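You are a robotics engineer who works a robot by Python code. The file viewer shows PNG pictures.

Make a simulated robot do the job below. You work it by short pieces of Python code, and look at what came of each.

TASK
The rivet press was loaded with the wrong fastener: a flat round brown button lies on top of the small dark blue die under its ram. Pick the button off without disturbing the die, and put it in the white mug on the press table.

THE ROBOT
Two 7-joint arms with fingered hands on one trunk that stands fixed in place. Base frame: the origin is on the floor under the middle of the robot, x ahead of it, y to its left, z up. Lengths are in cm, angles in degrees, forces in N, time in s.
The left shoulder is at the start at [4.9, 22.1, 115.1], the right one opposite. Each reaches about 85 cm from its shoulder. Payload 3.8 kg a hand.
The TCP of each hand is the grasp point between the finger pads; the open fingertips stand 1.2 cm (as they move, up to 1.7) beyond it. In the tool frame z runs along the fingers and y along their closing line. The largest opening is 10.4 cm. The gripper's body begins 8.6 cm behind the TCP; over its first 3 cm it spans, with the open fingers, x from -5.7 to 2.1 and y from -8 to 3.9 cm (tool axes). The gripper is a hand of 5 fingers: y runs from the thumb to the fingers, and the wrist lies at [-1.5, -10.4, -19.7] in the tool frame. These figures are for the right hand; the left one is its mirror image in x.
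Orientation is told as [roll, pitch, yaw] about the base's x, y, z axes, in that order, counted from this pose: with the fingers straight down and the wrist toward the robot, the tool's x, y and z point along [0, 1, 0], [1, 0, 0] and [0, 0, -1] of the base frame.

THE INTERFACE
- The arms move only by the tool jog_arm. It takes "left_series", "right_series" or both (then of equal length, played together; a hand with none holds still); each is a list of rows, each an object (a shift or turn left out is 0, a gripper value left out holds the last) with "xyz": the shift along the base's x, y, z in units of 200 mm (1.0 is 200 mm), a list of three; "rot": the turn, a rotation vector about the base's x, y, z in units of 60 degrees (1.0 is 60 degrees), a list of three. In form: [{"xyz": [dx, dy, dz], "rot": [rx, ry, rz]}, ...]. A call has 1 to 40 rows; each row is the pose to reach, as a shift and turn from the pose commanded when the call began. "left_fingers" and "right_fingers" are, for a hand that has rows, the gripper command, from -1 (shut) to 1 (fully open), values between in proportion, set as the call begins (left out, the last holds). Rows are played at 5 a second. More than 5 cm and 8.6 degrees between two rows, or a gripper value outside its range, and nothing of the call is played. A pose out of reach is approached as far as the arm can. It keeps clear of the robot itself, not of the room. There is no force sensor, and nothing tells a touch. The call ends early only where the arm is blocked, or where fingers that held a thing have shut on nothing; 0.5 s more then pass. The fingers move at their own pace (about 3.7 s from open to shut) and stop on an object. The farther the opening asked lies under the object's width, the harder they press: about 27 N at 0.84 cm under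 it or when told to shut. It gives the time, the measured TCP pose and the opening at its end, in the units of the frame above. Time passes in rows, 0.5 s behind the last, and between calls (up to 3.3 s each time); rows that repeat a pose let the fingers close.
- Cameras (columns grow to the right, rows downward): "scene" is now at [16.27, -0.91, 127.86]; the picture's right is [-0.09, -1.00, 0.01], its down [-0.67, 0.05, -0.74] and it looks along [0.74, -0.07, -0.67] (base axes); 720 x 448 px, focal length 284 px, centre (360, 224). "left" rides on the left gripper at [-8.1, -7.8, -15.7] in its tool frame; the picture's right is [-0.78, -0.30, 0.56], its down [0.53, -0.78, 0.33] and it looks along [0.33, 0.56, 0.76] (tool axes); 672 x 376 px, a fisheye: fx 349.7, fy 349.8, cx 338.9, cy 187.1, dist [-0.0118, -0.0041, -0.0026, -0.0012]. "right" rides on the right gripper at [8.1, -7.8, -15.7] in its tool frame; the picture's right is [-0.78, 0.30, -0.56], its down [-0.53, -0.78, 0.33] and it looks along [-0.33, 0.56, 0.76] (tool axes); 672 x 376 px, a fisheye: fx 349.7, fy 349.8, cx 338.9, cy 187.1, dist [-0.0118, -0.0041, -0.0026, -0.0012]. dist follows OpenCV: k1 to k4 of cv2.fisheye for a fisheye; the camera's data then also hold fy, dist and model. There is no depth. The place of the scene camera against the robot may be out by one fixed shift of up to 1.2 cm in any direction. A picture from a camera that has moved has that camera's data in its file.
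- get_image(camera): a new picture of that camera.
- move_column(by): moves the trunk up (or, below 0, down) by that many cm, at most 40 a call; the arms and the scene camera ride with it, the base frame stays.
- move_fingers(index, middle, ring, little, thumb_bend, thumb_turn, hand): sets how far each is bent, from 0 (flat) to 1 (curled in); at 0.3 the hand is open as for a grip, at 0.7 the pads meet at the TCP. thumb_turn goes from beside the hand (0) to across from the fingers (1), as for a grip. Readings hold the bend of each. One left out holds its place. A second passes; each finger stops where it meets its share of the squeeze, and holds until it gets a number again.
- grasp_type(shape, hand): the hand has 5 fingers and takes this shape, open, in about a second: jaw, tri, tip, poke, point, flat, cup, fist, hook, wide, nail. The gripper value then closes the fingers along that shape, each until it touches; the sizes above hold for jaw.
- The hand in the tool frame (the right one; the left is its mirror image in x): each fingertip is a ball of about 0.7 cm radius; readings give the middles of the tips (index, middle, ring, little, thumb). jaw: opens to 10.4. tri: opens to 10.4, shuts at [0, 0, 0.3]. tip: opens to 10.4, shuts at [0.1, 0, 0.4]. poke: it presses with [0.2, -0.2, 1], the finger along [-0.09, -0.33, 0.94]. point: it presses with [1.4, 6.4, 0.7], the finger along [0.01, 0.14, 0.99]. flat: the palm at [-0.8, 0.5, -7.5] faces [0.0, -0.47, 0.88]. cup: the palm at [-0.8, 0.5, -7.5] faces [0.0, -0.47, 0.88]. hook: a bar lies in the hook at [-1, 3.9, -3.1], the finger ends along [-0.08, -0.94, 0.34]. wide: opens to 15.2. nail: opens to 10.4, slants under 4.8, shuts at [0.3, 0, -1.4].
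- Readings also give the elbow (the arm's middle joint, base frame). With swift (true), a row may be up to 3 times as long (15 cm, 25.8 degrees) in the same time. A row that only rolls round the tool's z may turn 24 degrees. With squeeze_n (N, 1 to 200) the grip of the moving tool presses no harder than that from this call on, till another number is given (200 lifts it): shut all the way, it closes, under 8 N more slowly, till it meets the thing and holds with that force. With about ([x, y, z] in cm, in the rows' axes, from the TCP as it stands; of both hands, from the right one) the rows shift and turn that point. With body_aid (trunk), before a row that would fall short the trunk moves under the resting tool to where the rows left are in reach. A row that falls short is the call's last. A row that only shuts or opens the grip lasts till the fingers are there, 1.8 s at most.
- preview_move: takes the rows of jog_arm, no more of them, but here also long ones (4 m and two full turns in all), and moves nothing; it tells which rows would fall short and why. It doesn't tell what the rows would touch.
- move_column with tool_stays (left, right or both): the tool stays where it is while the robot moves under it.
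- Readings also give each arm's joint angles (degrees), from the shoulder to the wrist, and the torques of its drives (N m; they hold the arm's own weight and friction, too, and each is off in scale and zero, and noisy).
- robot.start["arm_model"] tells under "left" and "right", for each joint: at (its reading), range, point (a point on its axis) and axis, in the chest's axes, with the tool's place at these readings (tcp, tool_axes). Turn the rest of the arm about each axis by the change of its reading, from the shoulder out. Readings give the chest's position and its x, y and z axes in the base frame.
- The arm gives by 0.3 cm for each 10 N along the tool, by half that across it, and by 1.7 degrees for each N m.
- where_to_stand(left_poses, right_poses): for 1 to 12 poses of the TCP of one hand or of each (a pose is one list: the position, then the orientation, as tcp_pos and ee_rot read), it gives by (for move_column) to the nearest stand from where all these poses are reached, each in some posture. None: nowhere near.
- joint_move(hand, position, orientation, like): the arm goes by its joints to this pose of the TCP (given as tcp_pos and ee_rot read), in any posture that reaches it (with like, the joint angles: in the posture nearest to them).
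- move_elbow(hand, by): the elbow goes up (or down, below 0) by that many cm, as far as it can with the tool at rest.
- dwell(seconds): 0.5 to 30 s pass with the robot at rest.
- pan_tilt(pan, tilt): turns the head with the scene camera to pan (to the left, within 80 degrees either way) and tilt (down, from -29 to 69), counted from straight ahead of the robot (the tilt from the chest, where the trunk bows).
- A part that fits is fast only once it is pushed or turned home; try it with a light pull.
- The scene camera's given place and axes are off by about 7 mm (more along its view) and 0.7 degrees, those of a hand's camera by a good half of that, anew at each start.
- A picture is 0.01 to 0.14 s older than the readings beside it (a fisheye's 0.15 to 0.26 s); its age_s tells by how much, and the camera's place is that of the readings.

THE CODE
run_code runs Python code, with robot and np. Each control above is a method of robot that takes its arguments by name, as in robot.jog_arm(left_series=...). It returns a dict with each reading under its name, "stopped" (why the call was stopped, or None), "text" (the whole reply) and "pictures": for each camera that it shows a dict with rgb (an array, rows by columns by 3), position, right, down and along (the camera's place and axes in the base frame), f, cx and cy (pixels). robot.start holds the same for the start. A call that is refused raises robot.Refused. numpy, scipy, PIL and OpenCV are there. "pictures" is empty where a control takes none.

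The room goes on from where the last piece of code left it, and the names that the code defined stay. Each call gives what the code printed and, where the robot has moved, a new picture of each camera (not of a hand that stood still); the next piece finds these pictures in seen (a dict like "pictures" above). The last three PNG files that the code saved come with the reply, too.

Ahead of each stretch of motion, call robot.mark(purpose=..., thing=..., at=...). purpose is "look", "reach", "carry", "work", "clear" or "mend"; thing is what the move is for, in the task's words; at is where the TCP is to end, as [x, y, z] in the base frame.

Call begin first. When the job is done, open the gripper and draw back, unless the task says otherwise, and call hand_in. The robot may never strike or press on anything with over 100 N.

Request:
begin()

```text
The code runs in /workdir/runs/start0.
time: 0.0
left_tcp_pos: [42.51, 25.75, 115.1]
left_ee_rot: [-0.1, 0.0, 0.0]
left_width: 10.38
left_shape: jaw
left_bend: [0.3, 0.3, 0.3, 0.3, 0.3, 0.97]
left_fingertips: [[-0.66, 5.8, 0.38], [1.16, 5.87, 0.45], [2.85, 5.92, 0.02], [4.29, 5.67, -1.83], [0.06, -5.94, 0.2]]
left_joint angles: [71.2, 57.1, -18.9, 125.2, 71.0, -115.2, 43.9]
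left_joint torques: [10.69, 3.71, 5.2, -0.71, -0.53, 0.45, -0.01]
left_elbow: [21.05, 46.15, 110.14]
right_tcp_pos: [42.02, -9.5, 110.14]
right_ee_rot: [0.0, 0.0, -0.1]
right_width: 10.32
right_shape: jaw
right_bend: [0.3, 0.3, 0.3, 0.3, 0.3, 0.97]
right_fingertips: [[0.63, 5.82, 0.33], [-1.06, 5.89, 0.49], [-2.86, 5.89, -0.01], [-4.29, 5.75, -1.89], [0.03, -5.95, 0.27]]
right_joint angles: [86.0, 38.5, -49.2, 128.5, 62.7, -115.2, 70.1]
right_joint torques: [11.75, 0.71, 5.43, -0.09, -0.73, 0.28, 0.06]
right_elbow: [29.03, -38.54, 111.98]
trunk travel left (down, up): [-22.9, 22.7]
chest position: [0.94, 0.01, 115.59]
chest axes: [[0.9907, 0.0, -0.1364], [0.0, 1.0, 0.0], [0.1364, 0.0, 0.9907]]
head pan, tilt: [-5.0, 34.1]
at 0 s; pictures: scene, right, left
```

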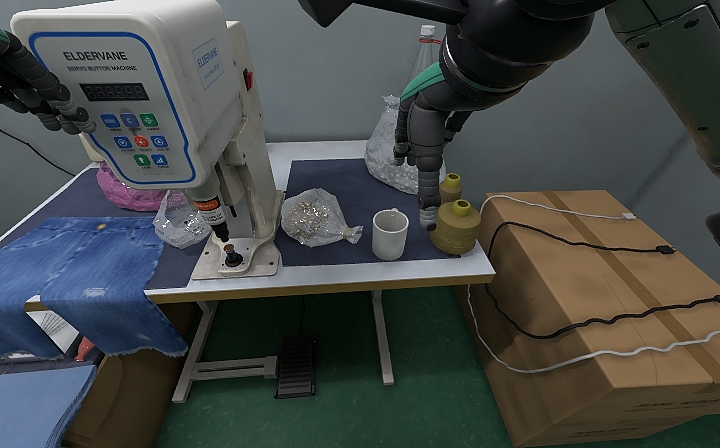

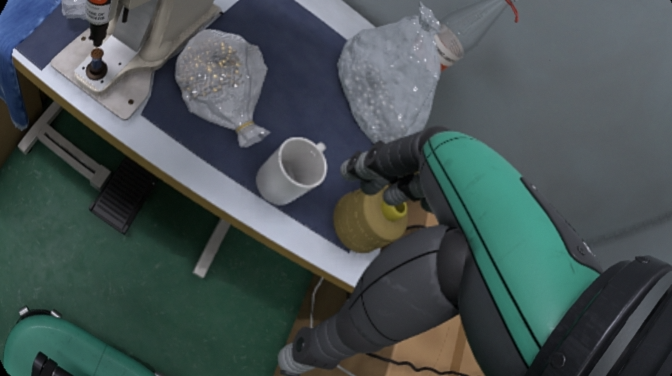

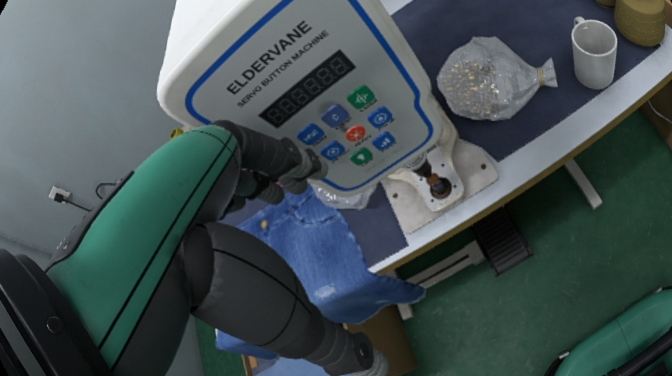

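```python
from PIL import Image
import cv2, json
st=robot.start
print(st.keys())
P=st['pictures']
for k,p in P.items():
    print(k,{a:(b if a!='rgb' else b.shape) for a,b in p.items()})
print(json.dumps(st['arm_model']))
def crop(p,box,s,name):
    im=Image.fromarray(p['rgb']).crop(box); im=im.resize((im.width*s,im.height*s),Image.BICUBIC); im.save(name)
crop(P['scene'],(180,180,300,290),8,'a.png')
crop(P['right'],(50,0,170,120),8,'b.png')
crop(P['left'],(385,130,505,240),8,'c.png')
```

```text
dict_keys(['stopped', 'text', 'time', 'left_tcp_pos', 'left_ee_rot', 'left_width', 'left_shape', 'left_bend', 'left_fingertips', 'left_joint angles', 'left_joint torques', 'left_elbow', 'right_tcp_pos', 'right_ee_rot', 'right_width', 'right_shape', 'right_bend', 'right_fingertips', 'right_joint angles', 'right_joint torques', 'right_elbow', 'trunk travel left (down, up)', 'chest position', 'chest axes', 'head pan, tilt', 'pictures', 'arm_model'])
scene {'position': array([ 16.27,  -0.91, 127.86]), 'right': array([-0.0855, -0.9963,  0.0118]), 'down': array([-0.666 ,  0.0483, -0.7444]), 'along': array([ 0.741 , -0.0715, -0.6677]), 'f': 284.5, 'cx': 360.0, 'cy': 224.0, 'age_s': 0.1, 'rgb': (448, 720, 3)}
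right {'position': array([ 34.2 ,  -1.36, 125.72]), 'right': array([ 0.2954, -0.7756,  0.5579]), 'down': array([-0.7764, -0.5352, -0.3328]), 'along': array([ 0.5567, -0.3348, -0.7602]), 'f': 349.7, 'cx': 338.9, 'cy': 187.1, 'fy': 349.8, 'dist': array([-0.0118, -0.0041, -0.0026, -0.0012]), 'model': 'fisheye', 'age_s': 0.224, 'rgb': (376, 672, 3)}
left {'position': array([ 34.8 ,  17.61, 130.92]), 'right': array([-0.2952, -0.7772, -0.5557]), 'down': array([-0.7781,  0.5331, -0.3322]), 'along': array([ 0.5545,  0.3343, -0.7621]), 'f': 349.7, 'cx': 338.9, 'cy': 187.1, 'fy': 349.8, 'dist': array([-0.0118, -0.0041, -0.0026, -0.0012]), 'model': 'fisheye', 'age_s': 0.196, 'rgb': (376, 672, 3)}
{"left": {"at": [71.2, 57.13, -18.87, 125.24, 70.99, -115.17, 43.95], "range": [[-66.0, 170.0], [-23.0, 147.0], [-147.0, 147.0], [2.0, 144.0], [-164.0, 164.0], [-115.0, 115.0], [-172.0, 172.0]], "point": [[3.97, 15.2, 0.02], [3.97, 22.1, 0.02], [8.47, 29.46, -1.51], [20.64, 46.11, -2.69], [24.54, 41.25, 6.26], [28.16, 27.25, 23.23], [32.04, 27.25, 19.33]], "axis": [[0.0, -1.0, 0.0], [0.3221, 0.0, 0.9467], [-0.5138, -0.8399, 0.1747], [0.6483, -0.5135, -0.5621], [-0.1625, 0.628, -0.7611], [-0.4921, -0.7201, -0.4892], [-0.705, -0.0001, 0.7092]], "slides": [false, false, false, false, false, false, false], "tcp": [41.2, 25.75, 5.11], "tool_axes": [[-0.0002, 1.0, -0.0001], [0.9907, 0.0002, 0.1362], [0.1362, -0.0001, -0.9907]]}, "right": {"at": [85.95, 38.52, -49.21, 128.51, 62.72, -115.17, 70.15], "range": [[-66.0, 170.0], [-23.0, 147.0], [-147.0, 147.0], [2.0, 144.0], [-164.0, 164.0], [-115.0, 115.0], [-172.0, 172.0]], "point": [[3.97, -15.21, 0.02], [3.97, -22.12, 0.02], [10.81, -27.57, -0.46], [28.29, -38.55, 0.24], [30.19, -29.97, 6.69], [28.36, -10.98, 18.25], [32.24, -10.98, 14.35]], "axis":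 [[0.0, -1.0, 0.0], [-0.0704, 0.0, -0.9975], [0.7805, -0.6228, -0.0551], [-0.3525, -0.5111, 0.7839], [-0.0819, 0.8513, 0.5183], [0.6669, -0.3396, 0.6632], [0.7051, 0.0, -0.7091]], "slides": [false, false, false, false, false, false, false], "tcp": [41.4, -9.48, 0.14], "tool_axes": [[0.0, 1.0, 0.0], [0.9907, 0.0, 0.1364], [0.1364, 0.0, -0.9907]]}}
at 0 s; pictures: a.png, b.png, c.png
```

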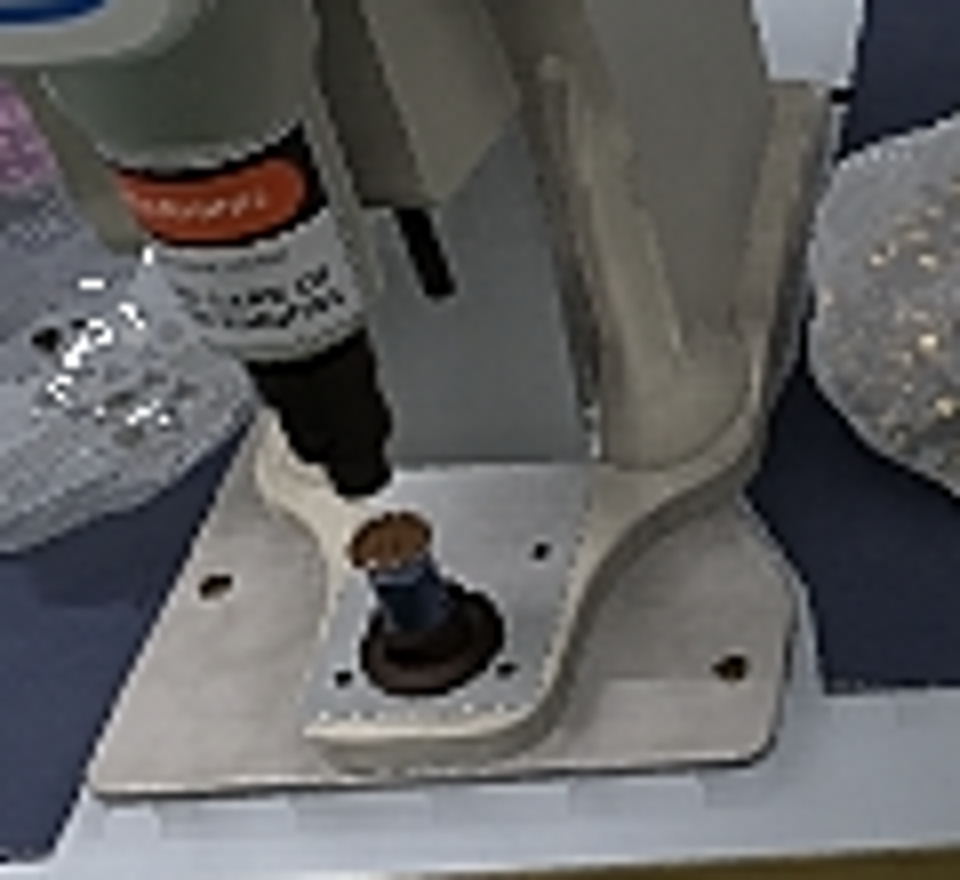

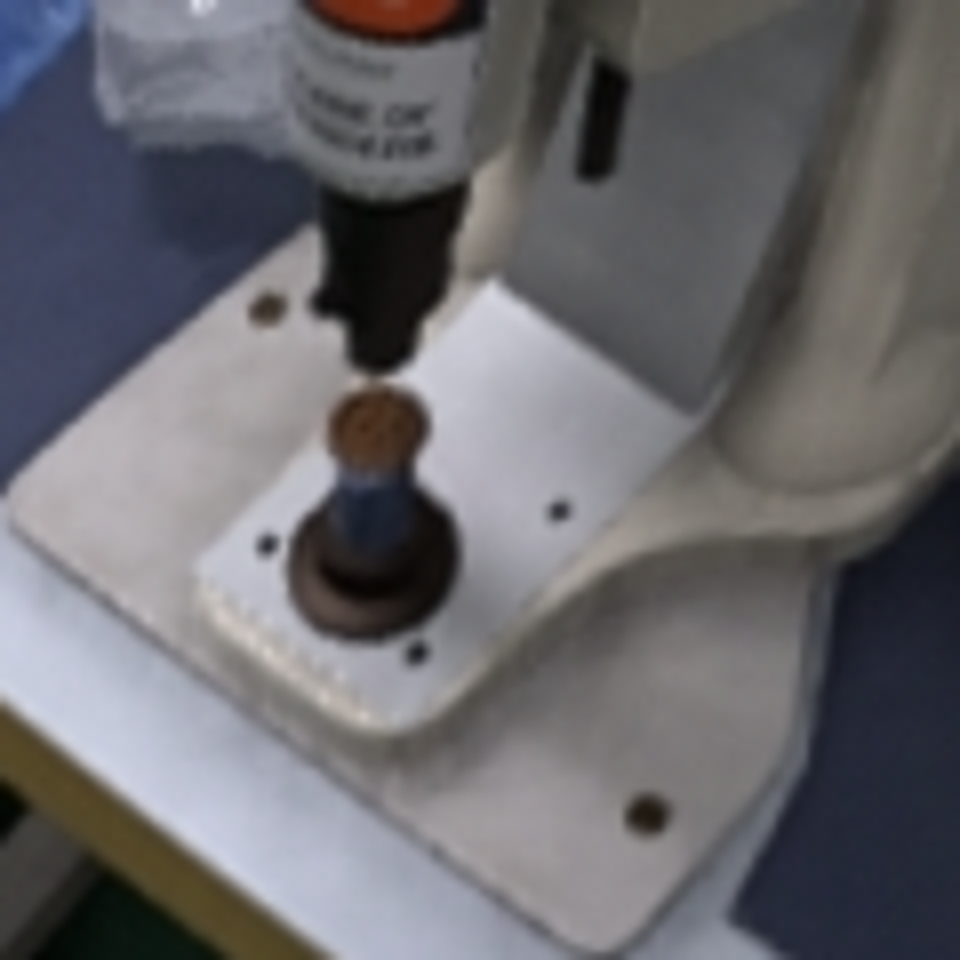

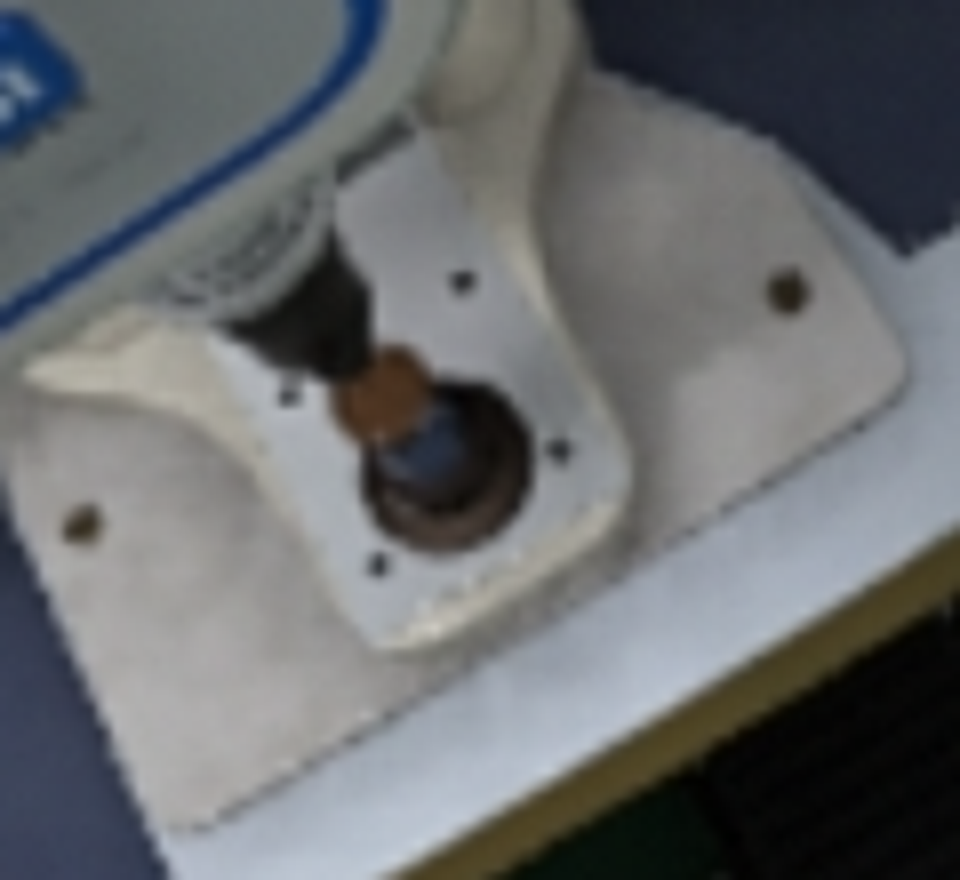

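```python
def ray(p,u,v):
    if p.get('model')=='fisheye':
        K=np.array([[p['f'],0,p['cx']],[0,p['fy'],p['cy']],[0,0,1]])
        xy=cv2.fisheye.undistortPoints(np.array([[[u,v]]],float),K,np.array(p['dist'],float))[0,0]
    else: xy=np.array([(u-p['cx'])/p['f'],(v-p['cy'])/p['f']])
    d=xy[0]*np.array(p['right'])+xy[1]*np.array(p['down'])+np.array(p['along'])
    return np.array(p['position'],float),d/np.linalg.norm(d)
def proj(p,X):
    X=np.atleast_2d(np.array(X,float))-p['position']
    c=np.stack([X@p['right'],X@p['down'],X@p['along']],1)
    if p.get('model')=='fisheye':
        r=np.hypot(c[:,0],c[:,1]); th=np.arctan2(r,c[:,2]); k=p['dist']
        td=th*(1+k[0]*th**2+k[1]*th**4+k[2]*th**6+k[3]*th**8)
        return np.stack([p['cx']+p['f']*td*c[:,0]/r,p['cy']+p['fy']*td*c[:,1]/r],1)
    return np.stack([p['cx']+p['f']*c[:,0]/c[:,2],p['cy']+p['f']*c[:,1]/c[:,2]],1)
def tri(obs):
    A=np.zeros((3,3));b=np.zeros(3);R=[]
    for p,u,v in obs:
        o,d=ray(p,u,v);M=np.eye(3)-np.outer(d,d);A+=M;b+=M@o;R.append((o,M))
    X=np.linalg.solve(A,b)
    return X.round(2),[round(float(np.linalg.norm(M@(X-o))),2) for o,M in R]
def onz(p,u,v,z):
    o,d=ray(p,u,v);return (o+d*(z-o[2])/d[2]).round(2)
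S=lambda u,v:(P['scene'],180+u/8-.5,180+v/8-.5)
Rr=lambda u,v:(P['right'],50+u/8-.5,v/8-.5)
L=lambda u,v:(P['left'],385+u/8-.5,130+v/8-.5)
F={'button':[S(390,541),Rr(379,428),L(382,394)],
'boltR':[S(731,667),Rr(647,814),L(788,292)],
'boltL':[S(214,586),Rr(267,309),L(81,525)],
'hole_fl':[S(344,679),Rr(267,545),L(378,565)],
'hole_fr':[S(505,668),Rr(416,653),L(559,450)],
'hole_br':[S(541,550),Rr(559,511),L(461,281)],
'ram':[S(362,480),Rr(381,352),L(340,350)],
'flange':[S(432,640),Rr(374,562),L(447,466)]}
for k,o in F.items(): print(k,tri(o),tri(o[1:]),tri(o[:2]),tri([o[0],o[2]]))
for k,p in P.items():
    Image.fromarray(p['rgb']).resize((p['rgb'].shape[1]*2,p['rgb'].shape[0]*2),Image.BICUBIC).save(k+'.png')
```

```text
button (array([60.94, 23.36, 82.7 ]), [0.05, 0.12, 0.08]) (array([60.97, 23.4 , 82.61]), [0.09, 0.09]) (array([60.5 , 23.06, 83.19]), [0.0, 0.0]) (array([61.08, 23.39, 82.59]), [0.01, 0.01])
boltR (array([60.72, 15.37, 77.07]), [0.04, 0.07, 0.05]) (array([60.7 , 15.38, 77.1 ]), [0.06, 0.06]) (array([60.47, 15.26, 77.38]), [0.03, 0.03]) (array([60.83, 15.37, 76.96]), [0.0, 0.0])
boltL (array([65.74, 31.64, 76.31]), [0.11, 0.19, 0.13]) (array([65.75, 31.72, 76.25]), [0.15, 0.15]) (array([64.93, 31.  , 77.23]), [0.03, 0.03]) (array([66.09, 31.77, 75.99]), [0.02, 0.02])
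hole_fl (array([60.01, 25.7 , 78.23]), [0.08, 0.12, 0.08]) (array([60.05, 25.77, 78.1 ]), [0.09, 0.09]) (array([59.54, 25.32, 78.86]), [0.01, 0.01]) (array([60.18, 25.74, 78.09]), [0.04, 0.04])
hole_fr (array([59.91, 21.19, 78.44]), [0.05, 0.1, 0.06]) (array([59.96, 21.23, 78.29]), [0.07, 0.07]) (array([59.56, 20.95, 78.9 ]), [0.01, 0.01]) (array([60.01, 21.21, 78.39]), [0.02, 0.02])
hole_br (array([64.48, 21.17, 78.42]), [0.06, 0.14, 0.1]) (array([64.49, 21.2 , 78.37]), [0.12, 0.12]) (array([63.91, 20.86, 79.05]), [0.01, 0.01]) (array([64.7 , 21.2 , 78.24]), [0.0, 0.0])
ram (array([60.9 , 23.36, 85.02]), [0.07, 0.2, 0.13]) (array([61.  , 23.44, 84.78]), [0.15, 0.15]) (array([60.25, 22.93, 85.7 ]), [0.06, 0.06]) (array([61.07, 23.41, 84.96]), [0.01, 0.01])
flange (array([60.9 , 23.36, 78.64]), [0.08, 0.12, 0.07]) (array([60.99, 23.44, 78.4 ]), [0.08, 0.08]) (array([60.44, 23.03, 79.24]), [0.03, 0.03]) (array([61.  , 23.39, 78.6 ]), [0.03, 0.03])
at 0 s; pictures: scene.png, right.png, left.png
```

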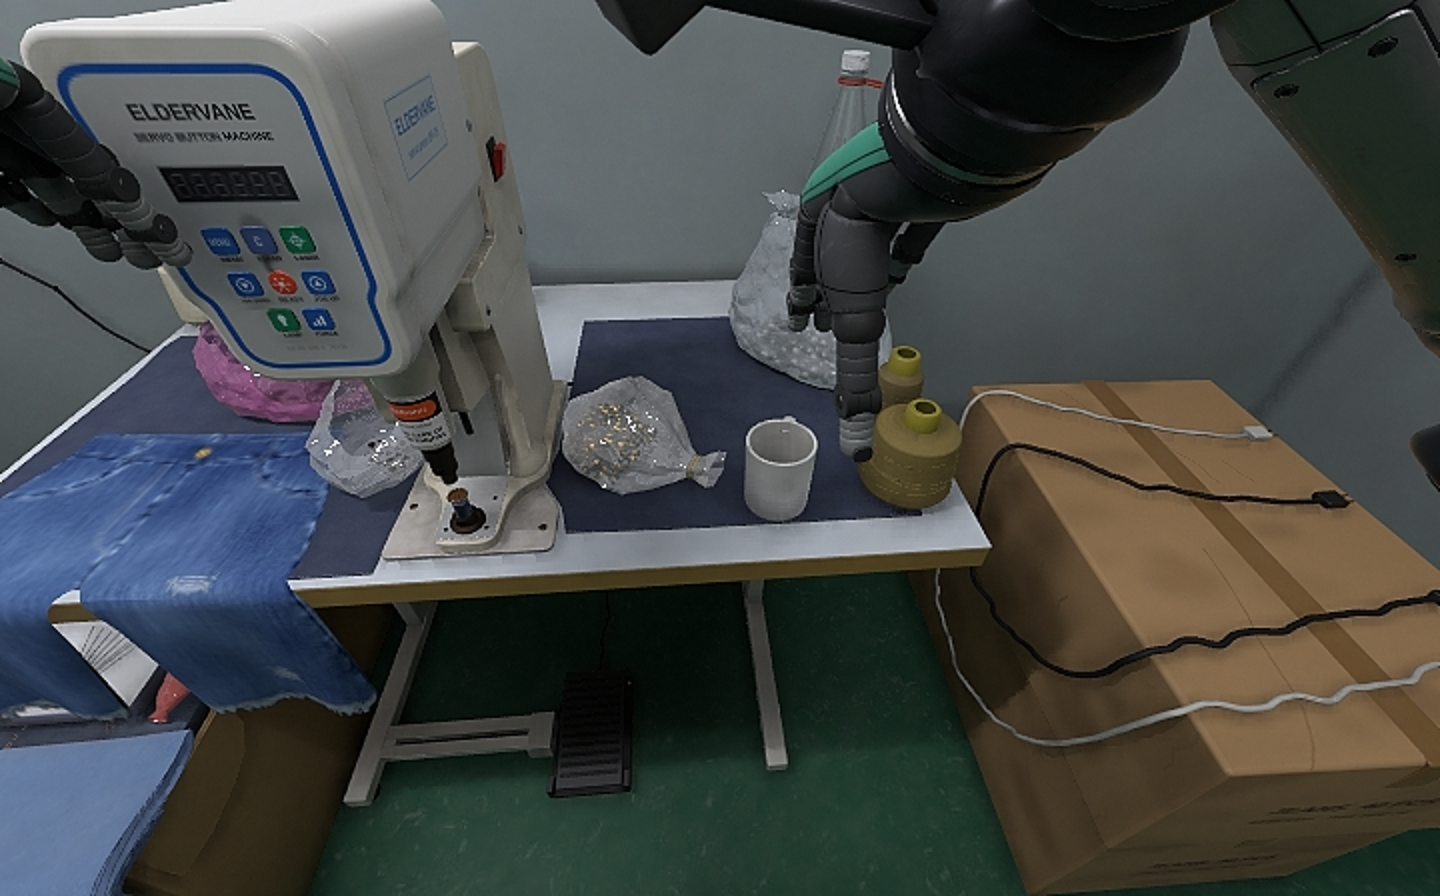

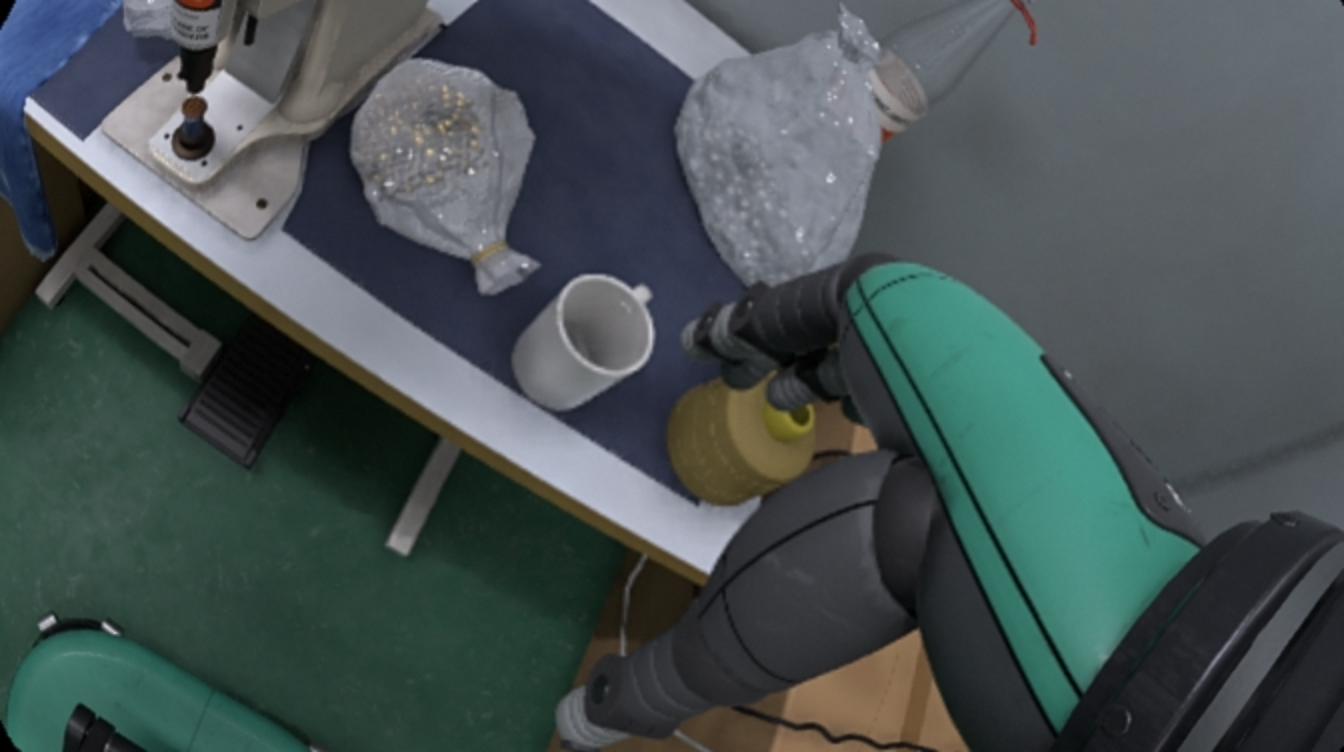

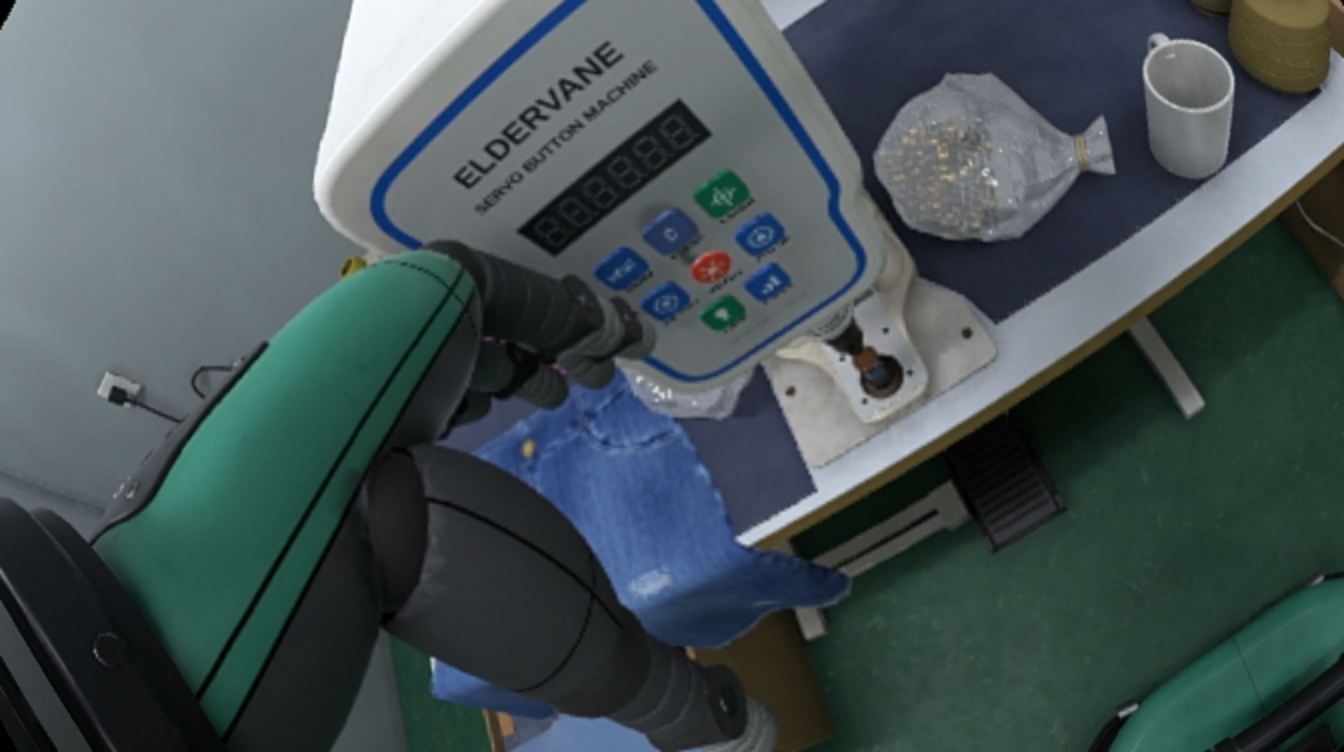

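```python
S2=lambda u,v:(P['scene'],u/2-.5,v/2-.5)
R2=lambda u,v:(P['right'],u/2-.5,v/2-.5)
L2=lambda u,v:(P['left'],u/2-.5,v/2-.5)
print('mug rim',tri([S2(781,441),R2(606,324),L2(1188,74)]))
print('red btn',tri([S2(282,284),L2(711,267)]))
print('lamp btn',tri([S2(285,321),L2(723,313)]))
print('disp tl',tri([S2(159,167),L2(517,231)]))
print('disp tr',tri([S2(286,166),L2(682,99)]))
print('disp br',tri([S2(300,201),L2(712,133)]))
print('blue br',tri([S2(386,357),L2(862,270)]))
print('blue bl',tri([S2(258,360),L2(685,379)]))
print('blue tl',tri([S2(66,74),L2(378,200)]))
print('mat corner',tri([S2(567,532),R2(284,230),L2(997,323)]))
print('table corner',tri([S2(990,546),L2(1344,62)]))
print('cone top',tri([S2(922,408),R2(795,420)]))
print('bag tie',tri([S2(693,468),R2(490,252),L2(1081,152)]))
crop(P['scene'],(350,190,430,270),10,'a.png')
crop(P['scene'],(160,140,290,290),7,'b.png')
crop(P['right'],(75,25,120,85),20,'c.png')
```

```text
mug rim (array([ 63.19, -12.08,  86.41]), [0.06, 0.15, 0.17])
red btn (array([ 52.15,  23.4 , 111.44]), [0.18, 0.18])
lamp btn (array([ 52.12,  24.5 , 108.84]), [0.1, 0.1])
disp tl (array([ 52.74,  26.97, 118.14]), [0.14, 0.14])
disp tr (array([ 52.1 ,  19.88, 118.37]), [0.22, 0.22])
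disp br (array([ 52.13,  19.96, 116.53]), [0.26, 0.26])
blue br (array([ 51.78,  18.93, 106.12]), [0.2, 0.2])
blue bl (array([ 53.13,  28.62, 105.24]), [0.04, 0.04])
blue tl (array([ 53.32,  29.12, 122.43]), [0.19, 0.19])
mat corner (array([60.34, 12.67, 76.3 ]), [0.04, 0.05, 0.03])
table corner (array([ 64.35, -44.67,  65.32]), [1.48, 1.48])
cone top (array([ 62.65, -26.97,  90.54]), [0.05, 0.05])
bag tie (array([67.87, -2.51, 78.77]), [0.3, 0.12, 0.26])
at 0 s; pictures: a.png, b.png, c.png
```

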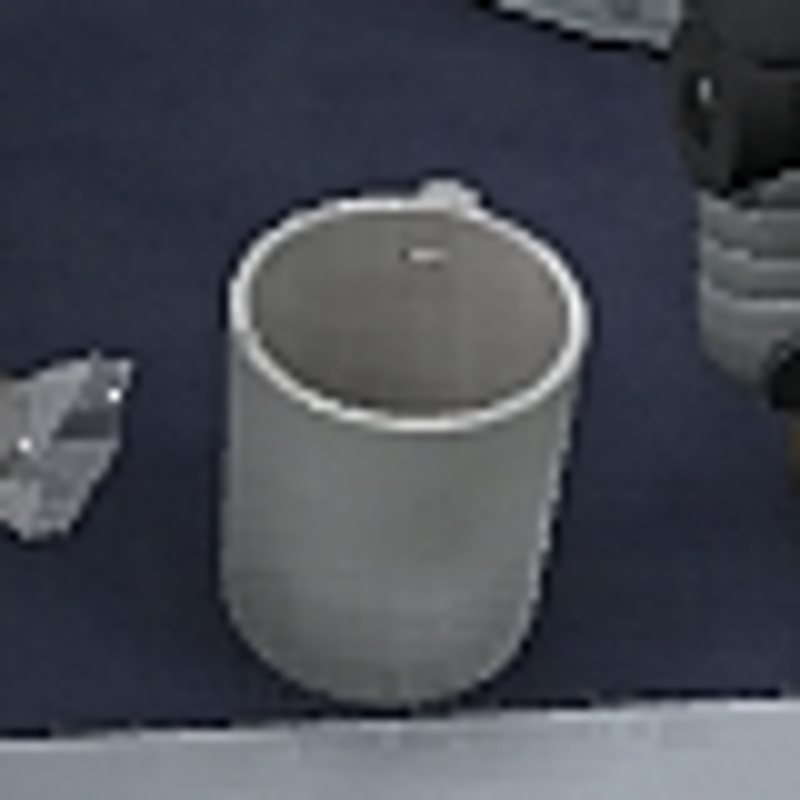

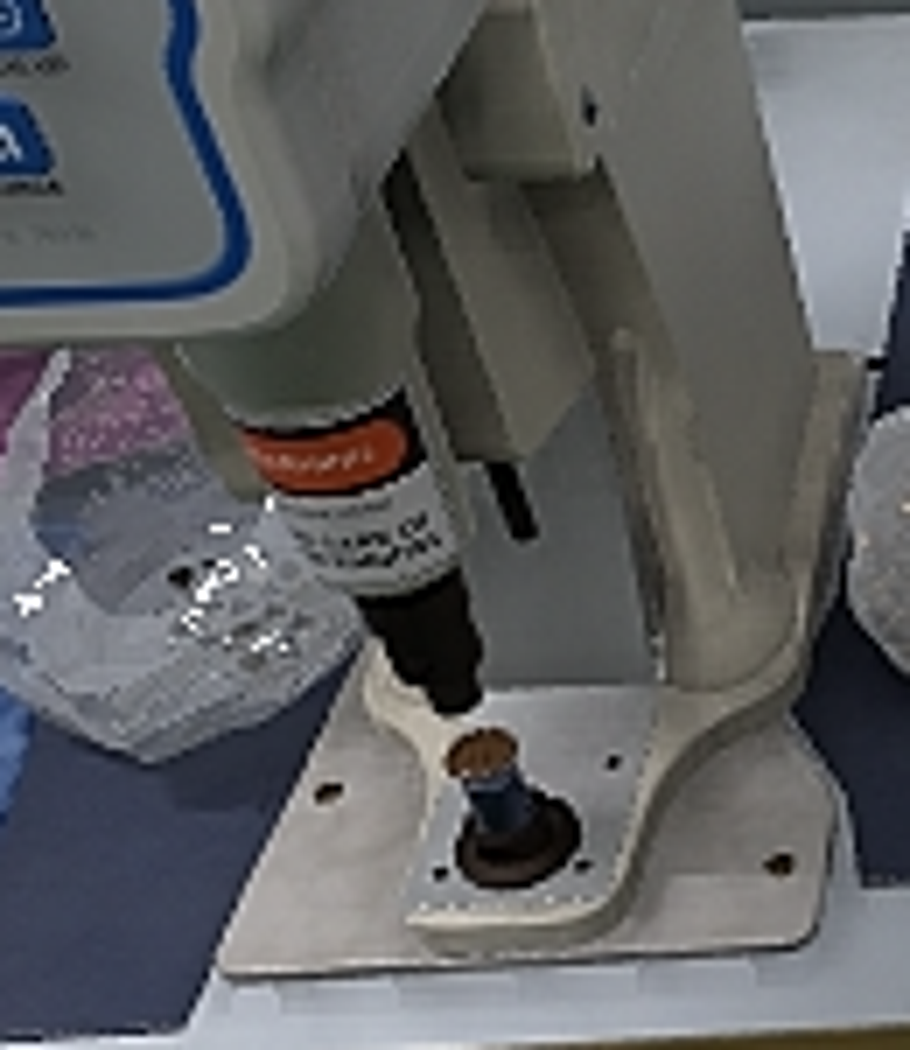

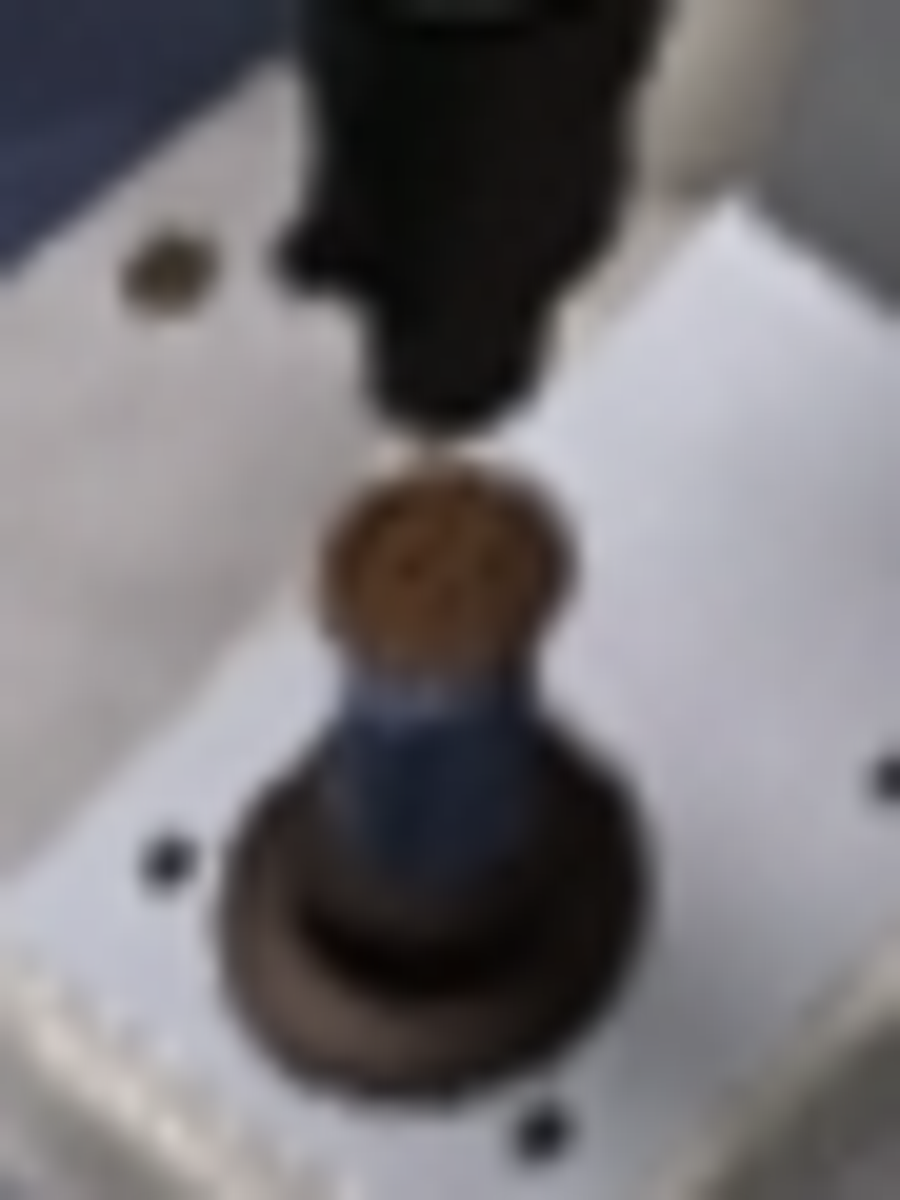

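```python
from scipy.spatial.transform import Rotation as Rot, Slerp
R0=np.array([[0,1,0],[1,0,0],[0,0,-1.]]).T
def RM(rpy): return Rot.from_euler('xyz',rpy,degrees=True).as_matrix()@R0
cmd={'p':np.array(st['right_tcp_pos'],float),'R':RM(st['right_ee_rot'])}
def rows_of(poses):
    return [{'xyz':((np.array(p)-cmd['p'])/20).tolist(),'rot':(Rot.from_matrix(R@cmd['R'].T).as_rotvec(degrees=True)/60).tolist()} for p,R in poses]
def line(p1,R1,n,ease=True):
    sl=Slerp([0,1],Rot.from_matrix([cmd['R'],R1]));out=[]
    for i in range(1,n+1):
        t=i/n
        if ease: t=0.5-0.5*np.cos(np.pi*t)
        out.append((cmd['p']+(np.array(p1)-cmd['p'])*t,sl(t).as_matrix()))
    return out
def go(poses,**k):
    r=robot.jog_arm(right_series=rows_of(poses),**k)
    cmd['p']=np.array(poses[-1][0],float);cmd['R']=poses[-1][1]
    return r
B=np.array([60.95,23.38,82.55])
print('pin',tri([S(439,290),Rr(594,172)]))
print('plate back r',tri([S(596,465),Rr(697,415)]))
for rpy in ([60,0,-35],[58,0,-30],[60,0,-45]):
    Rg=RM(rpy); pre=B-7*Rg[:,2]
    print(rpy,pre.round(1),'cam',(B+Rg@[8.1,-7.8,-16.1]).round(1),'wrist',(B+Rg@[-1.5,-10.4,-20.1]).round(1))
    print(robot.preview_move(right_series=rows_of(line(pre,Rg,16)+[(B,Rg)]))['text'])
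print(robot.where_to_stand(right_poses=[[*B,60,0,-35],[63.2,-12.1,86,10,0,0]])['text'])
```

```text
pin (array([62.98, 20.53, 89.7 ]), [0.05, 0.05])
plate back r (array([68.04, 20.34, 78.51]), [0.17, 0.17])
[60, 0, -35] [57.5 18.4 86. ] cam [48.9 19.8 97.6] wrist [42.  14.5 91.3]
every row is in reach
right fingertips at the last pose, as now bent (base frame): [[66.0, 20.5, 82.9], [65.7, 19.9, 81.4], [65.0, 18.9, 80.1], [63.4, 17.0, 79.8], [56.2, 26.9, 82.4]]
[58, 0, -30] [58.  18.2 86.3] cam [49.5 19.2 98. ] wrist [43.  13.1 91.9]
every row is in reach
right fingertips at the last pose, as now bent (base frame): [[66.2, 21.0, 82.9], [65.9, 20.2, 81.4], [65.3, 19.2, 80.2], [63.9, 17.2, 79.9], [55.9, 26.5, 82.4]]
[60, 0, -45] [56.7 19.1 86. ] cam [48.4 21.9 97.6] wrist [40.8 17.9 91.3]
every row is in reach
right fingertips at the last pose, as now bent (base frame): [[65.4, 19.7, 82.9], [65.0, 19.1, 81.4], [64.1, 18.2, 80.1], [62.3, 16.7, 79.8], [56.9, 27.7, 82.4]]
by: -20.0
at 0 s; pictures: scene
```

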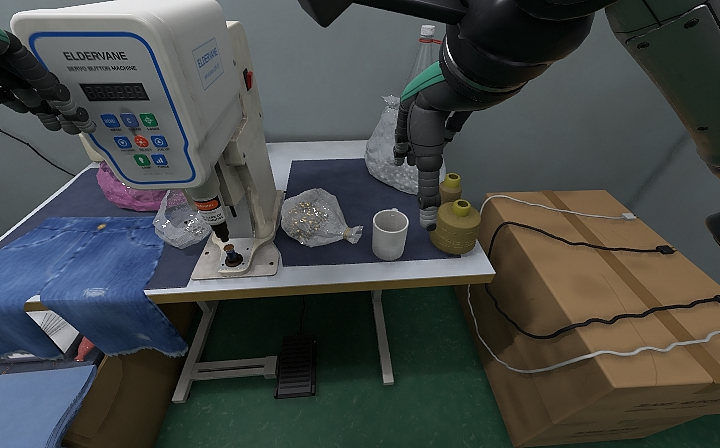

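```python
Rg=RM([60,0,-33]); pre=B-7*Rg[:,2]
M=np.array([63.2,-12.1,86.4])
for rpy in ([10,0,0],[10,-20,0],[20,-20,-10],[30,0,-33],[20,0,-60],[0,-20,0]):
    print(rpy,robot.preview_move(right_series=rows_of(line(pre,Rg,16)+[(B,Rg),(pre,Rg),(M+[0,0,6],RM(rpy)),(M,RM(rpy))]))['text'])
print(robot.where_to_stand(right_poses=[[*B,60,0,-33]])['text'])
for dd in (2,4,6):
    print(dd,robot.preview_move(right_series=rows_of(line(pre,Rg,16)+[(B+dd*np.array([.66,.62,-.42]),Rg)]))['text'])
```

```text
[10, 0, 0] every row is in reach
right fingertips at the last pose, as now bent (base frame): [[69.0, -11.4, 86.2], [69.1, -13.1, 85.8], [69.1, -14.8, 85.9], [68.9, -16.6, 87.5], [57.3, -12.0, 86.2]]
[10, -20, 0] every row is in reach
right fingertips at the last pose, as now bent (base frame): [[68.7, -11.4, 88.2], [68.9, -13.1, 87.9], [68.9, -14.8, 88.0], [68.2, -16.6, 89.4], [57.7, -12.0, 84.2]]
[20, -20, -10] every row is in reach
right fingertips at the last pose, as now bent (base frame): [[68.7, -12.4, 88.3], [68.7, -14.0, 87.7], [68.5, -15.7, 87.5], [67.5, -17.6, 88.6], [57.8, -11.1, 84.2]]
[30, 0, -33] every row is in reach
right fingertips at the last pose, as now bent (base frame): [[68.4, -14.7, 86.4], [67.7, -15.9, 85.5], [66.8, -17.3, 85.0], [65.4, -19.1, 85.9], [58.3, -8.8, 86.2]]
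[20, 0, -60] every row is in reach
right fingertips at the last pose, as now bent (base frame): [[66.7, -16.8, 86.3], [65.4, -17.6, 85.6], [63.9, -18.5, 85.4], [62.0, -19.4, 86.7], [60.3, -6.9, 86.2]]
[0, -20, 0] every row is in reach
right fingertips at the last pose, as now bent (base frame): [[68.7, -11.5, 88.1], [68.9, -13.2, 88.0], [68.7, -14.9, 88.4], [67.9, -16.4, 90.1], [57.7, -12.1, 84.2]]
by: -20.0
2 every row is in reach
right fingertips at the last pose, as now bent (base frame): [[67.4, 22.0, 82.1], [67.1, 21.3, 80.6], [66.4, 20.3, 79.3], [65.0, 18.4, 78.9], [57.4, 28.0, 81.6]]
4 right hand would fall short: row 17 (row 17: the arm would meet the robot's body; short by 0.3 cm and 0.0 degrees; the last pose is in reach with the trunk moved by -10.0 cm; with body_aid the robot looks for a place from which the rows are in reach)
right fingertips at the last pose, as now bent (base frame): [[68.7, 23.2, 81.2], [68.4, 22.5, 79.7], [67.8, 21.5, 78.4], [66.3, 19.6, 78.1], [58.7, 29.2, 80.8]]
6 right hand would fall short: row 17 (row 17: the arm would meet the robot's body; short by 2.4 cm and 0.0 degrees; the last pose is in reach with the trunk moved by -10.0 cm; with body_aid the robot looks for a place from which the rows are in reach)
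right fingertips at the last pose, as now bent (base frame): [[70.1, 24.4, 80.4], [69.7, 23.7, 78.9], [69.1, 22.7, 77.6], [67.6, 20.8, 77.3], [60.0, 30.5, 79.9]]
at 0 s; pictures: scene
```

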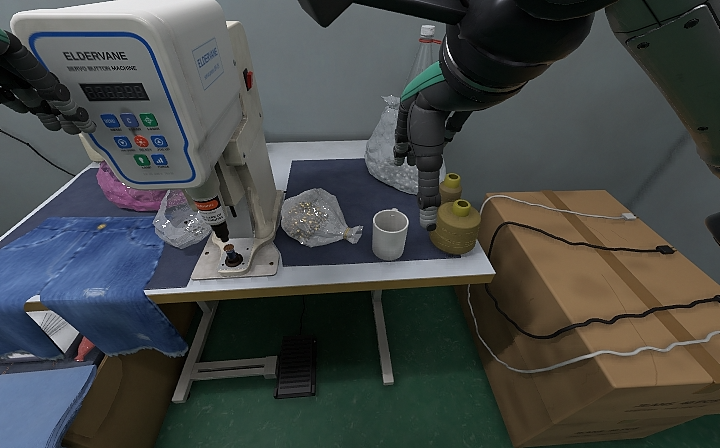

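```python
Rg=RM([60,0,-30]); h=np.array([0.5,0.866,0])
pre=B-6.5*h+[0,0,2.0]
robot.mark(purpose='reach',thing='brown button',at=B.tolist())
r=robot.grasp_type(shape='tip',hand='right'); print(r['right_fingertips'],r['right_bend'])
r=go(line(pre,Rg,18),right_fingers=-0.3)
print(r['text']); r1=r
```

```text
[[0.15, 5.83, 0.32], [-0.84, -0.4, -4.24], [-2.56, -0.8, -5.04], [-3.72, -0.85, -5.64], [0.03, -5.95, 0.27]] [0.31, 0.9, 0.92, 0.92, 0.3, 0.97]
time: 4.9
left_tcp_pos: [42.54, 25.76, 115.07]
left_ee_rot: [-0.1, 0.0, 0.0]
left_width: 10.38
left_shape: jaw
left_bend: [0.3, 0.3, 0.3, 0.3, 0.3, 0.97]
left_fingertips: [[-0.66, 5.8, 0.38], [1.16, 5.87, 0.45], [2.85, 5.92, 0.02], [4.29, 5.67, -1.83], [0.06, -5.94, 0.2]]
left_joint angles: [71.2, 57.1, -18.9, 125.2, 71.0, -115.2, 43.9]
left_joint torques: [10.38, 3.95, 5.36, -0.74, -0.52, 0.47, 0.01]
left_elbow: [21.11, 45.83, 110.11]
right_tcp_pos: [57.58, 17.8, 84.36]
right_ee_rot: [60.0, 0.2, -29.9]
right_width: 3.83
right_shape: tip
right_bend: [0.56, 0.93, 0.95, 0.96, 0.55, 1.0]
right_fingertips: [[0.01, 2.44, 0.37], [-0.86, -0.31, -4.7], [-2.55, -0.71, -5.47], [-3.62, -0.75, -6.12], [0.04, -2.64, 0.27]]
right_joint angles: [53.6, 6.4, -75.9, 82.0, -15.0, -54.6, 142.8]
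right_joint torques: [13.28, -3.84, 5.24, 5.59, -0.97, 0.37, 0.03]
right_elbow: [26.66, -22.55, 95.06]
right joints allow a turn about the tool's z of: [120.0, -70.0]
trunk travel left (down, up): [-22.9, 22.7]
chest position: [0.94, 0.02, 115.57]
chest axes: [[0.9906, 0.0, -0.1366], [0.0, 1.0, -0.0002], [0.1366, 0.0002, 0.9906]]
head pan, tilt: [-5.0, 34.1]
at 5 s; pictures: scene, right
```

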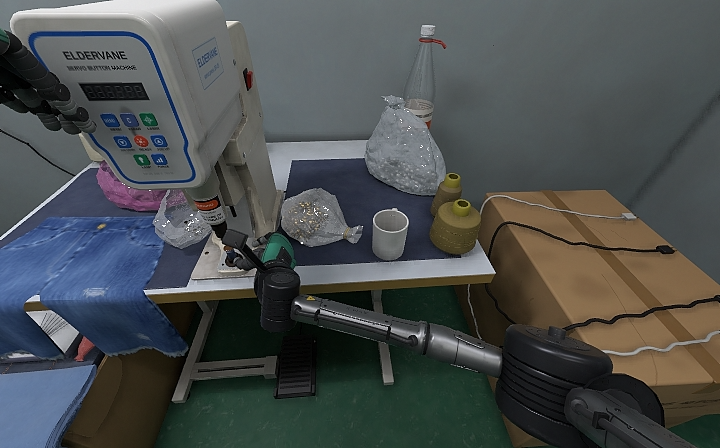

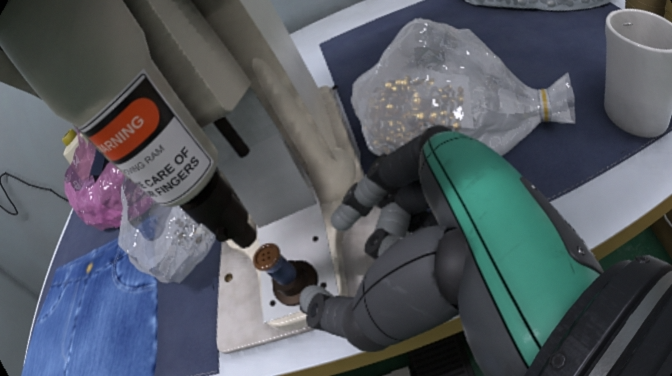

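```python
def pics():
    return {c:robot.get_image(camera=c)['pictures'][c] for c in ('right','left','scene')}
P1=pics()
def tips(r):
    R=RM(r['right_ee_rot']); return np.array(r['right_tcp_pos'])+np.array(r['right_fingertips'])@R.T
def circ(c,rad,n=40):
    a=np.linspace(0,2*np.pi,n);return np.array(c)+rad*np.stack([np.cos(a),np.sin(a),0*a],1)
def sph(p,c,rad,n=40):
    d=np.array(c)-p['position'];d/=np.linalg.norm(d);u=np.cross(d,[0,0,1]);u/=np.linalg.norm(u);v=np.cross(d,u)
    a=np.linspace(0,2*np.pi,n)[:,None];return c+rad*(np.cos(a)*u+np.sin(a)*v)
def show(p,box,s,name,curves=(),g=1.0):
    im=Image.fromarray(p['rgb']).crop(box); im=np.array(im.resize((im.width*s,im.height*s),Image.BICUBIC))
    im=(255*(im/255.)**g).astype(np.uint8)
    for C in curves:
        for q in (proj(p,C)-box[:2]+.5)*s: cv2.circle(im,(int(q[0]),int(q[1])),1,(0,255,0),-1)
    Image.fromarray(im).save(name)
T=tips(r1);print(T.round(2)); print(P1['right']['position'])
p=P1['right'];show(p,(225,190,385,340),7,'a.png',[circ([60.95,23.38,82.65],1),sph(p,T[0],.7),sph(p,T[4],.7)],.7)
p=P1['left'];show(p,(400,130,530,240),8,'b.png',[circ([60.95,23.38,82.65],1),sph(p,T[0],.7),sph(p,T[4],.7)],.7)
show(P1['right'],(240,230,320,310),13,'c.png',g=.7)
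```

```text
[[59.86 16.87 84.18]
 [55.07 14.05 85.97]
 [53.97 12.94 84.89]
 [53.39 12.01 84.29]
 [55.42 19.34 84.27]]
[46.11 13.48 99.26]
at 5 s; pictures: a.png, b.png, c.png
```

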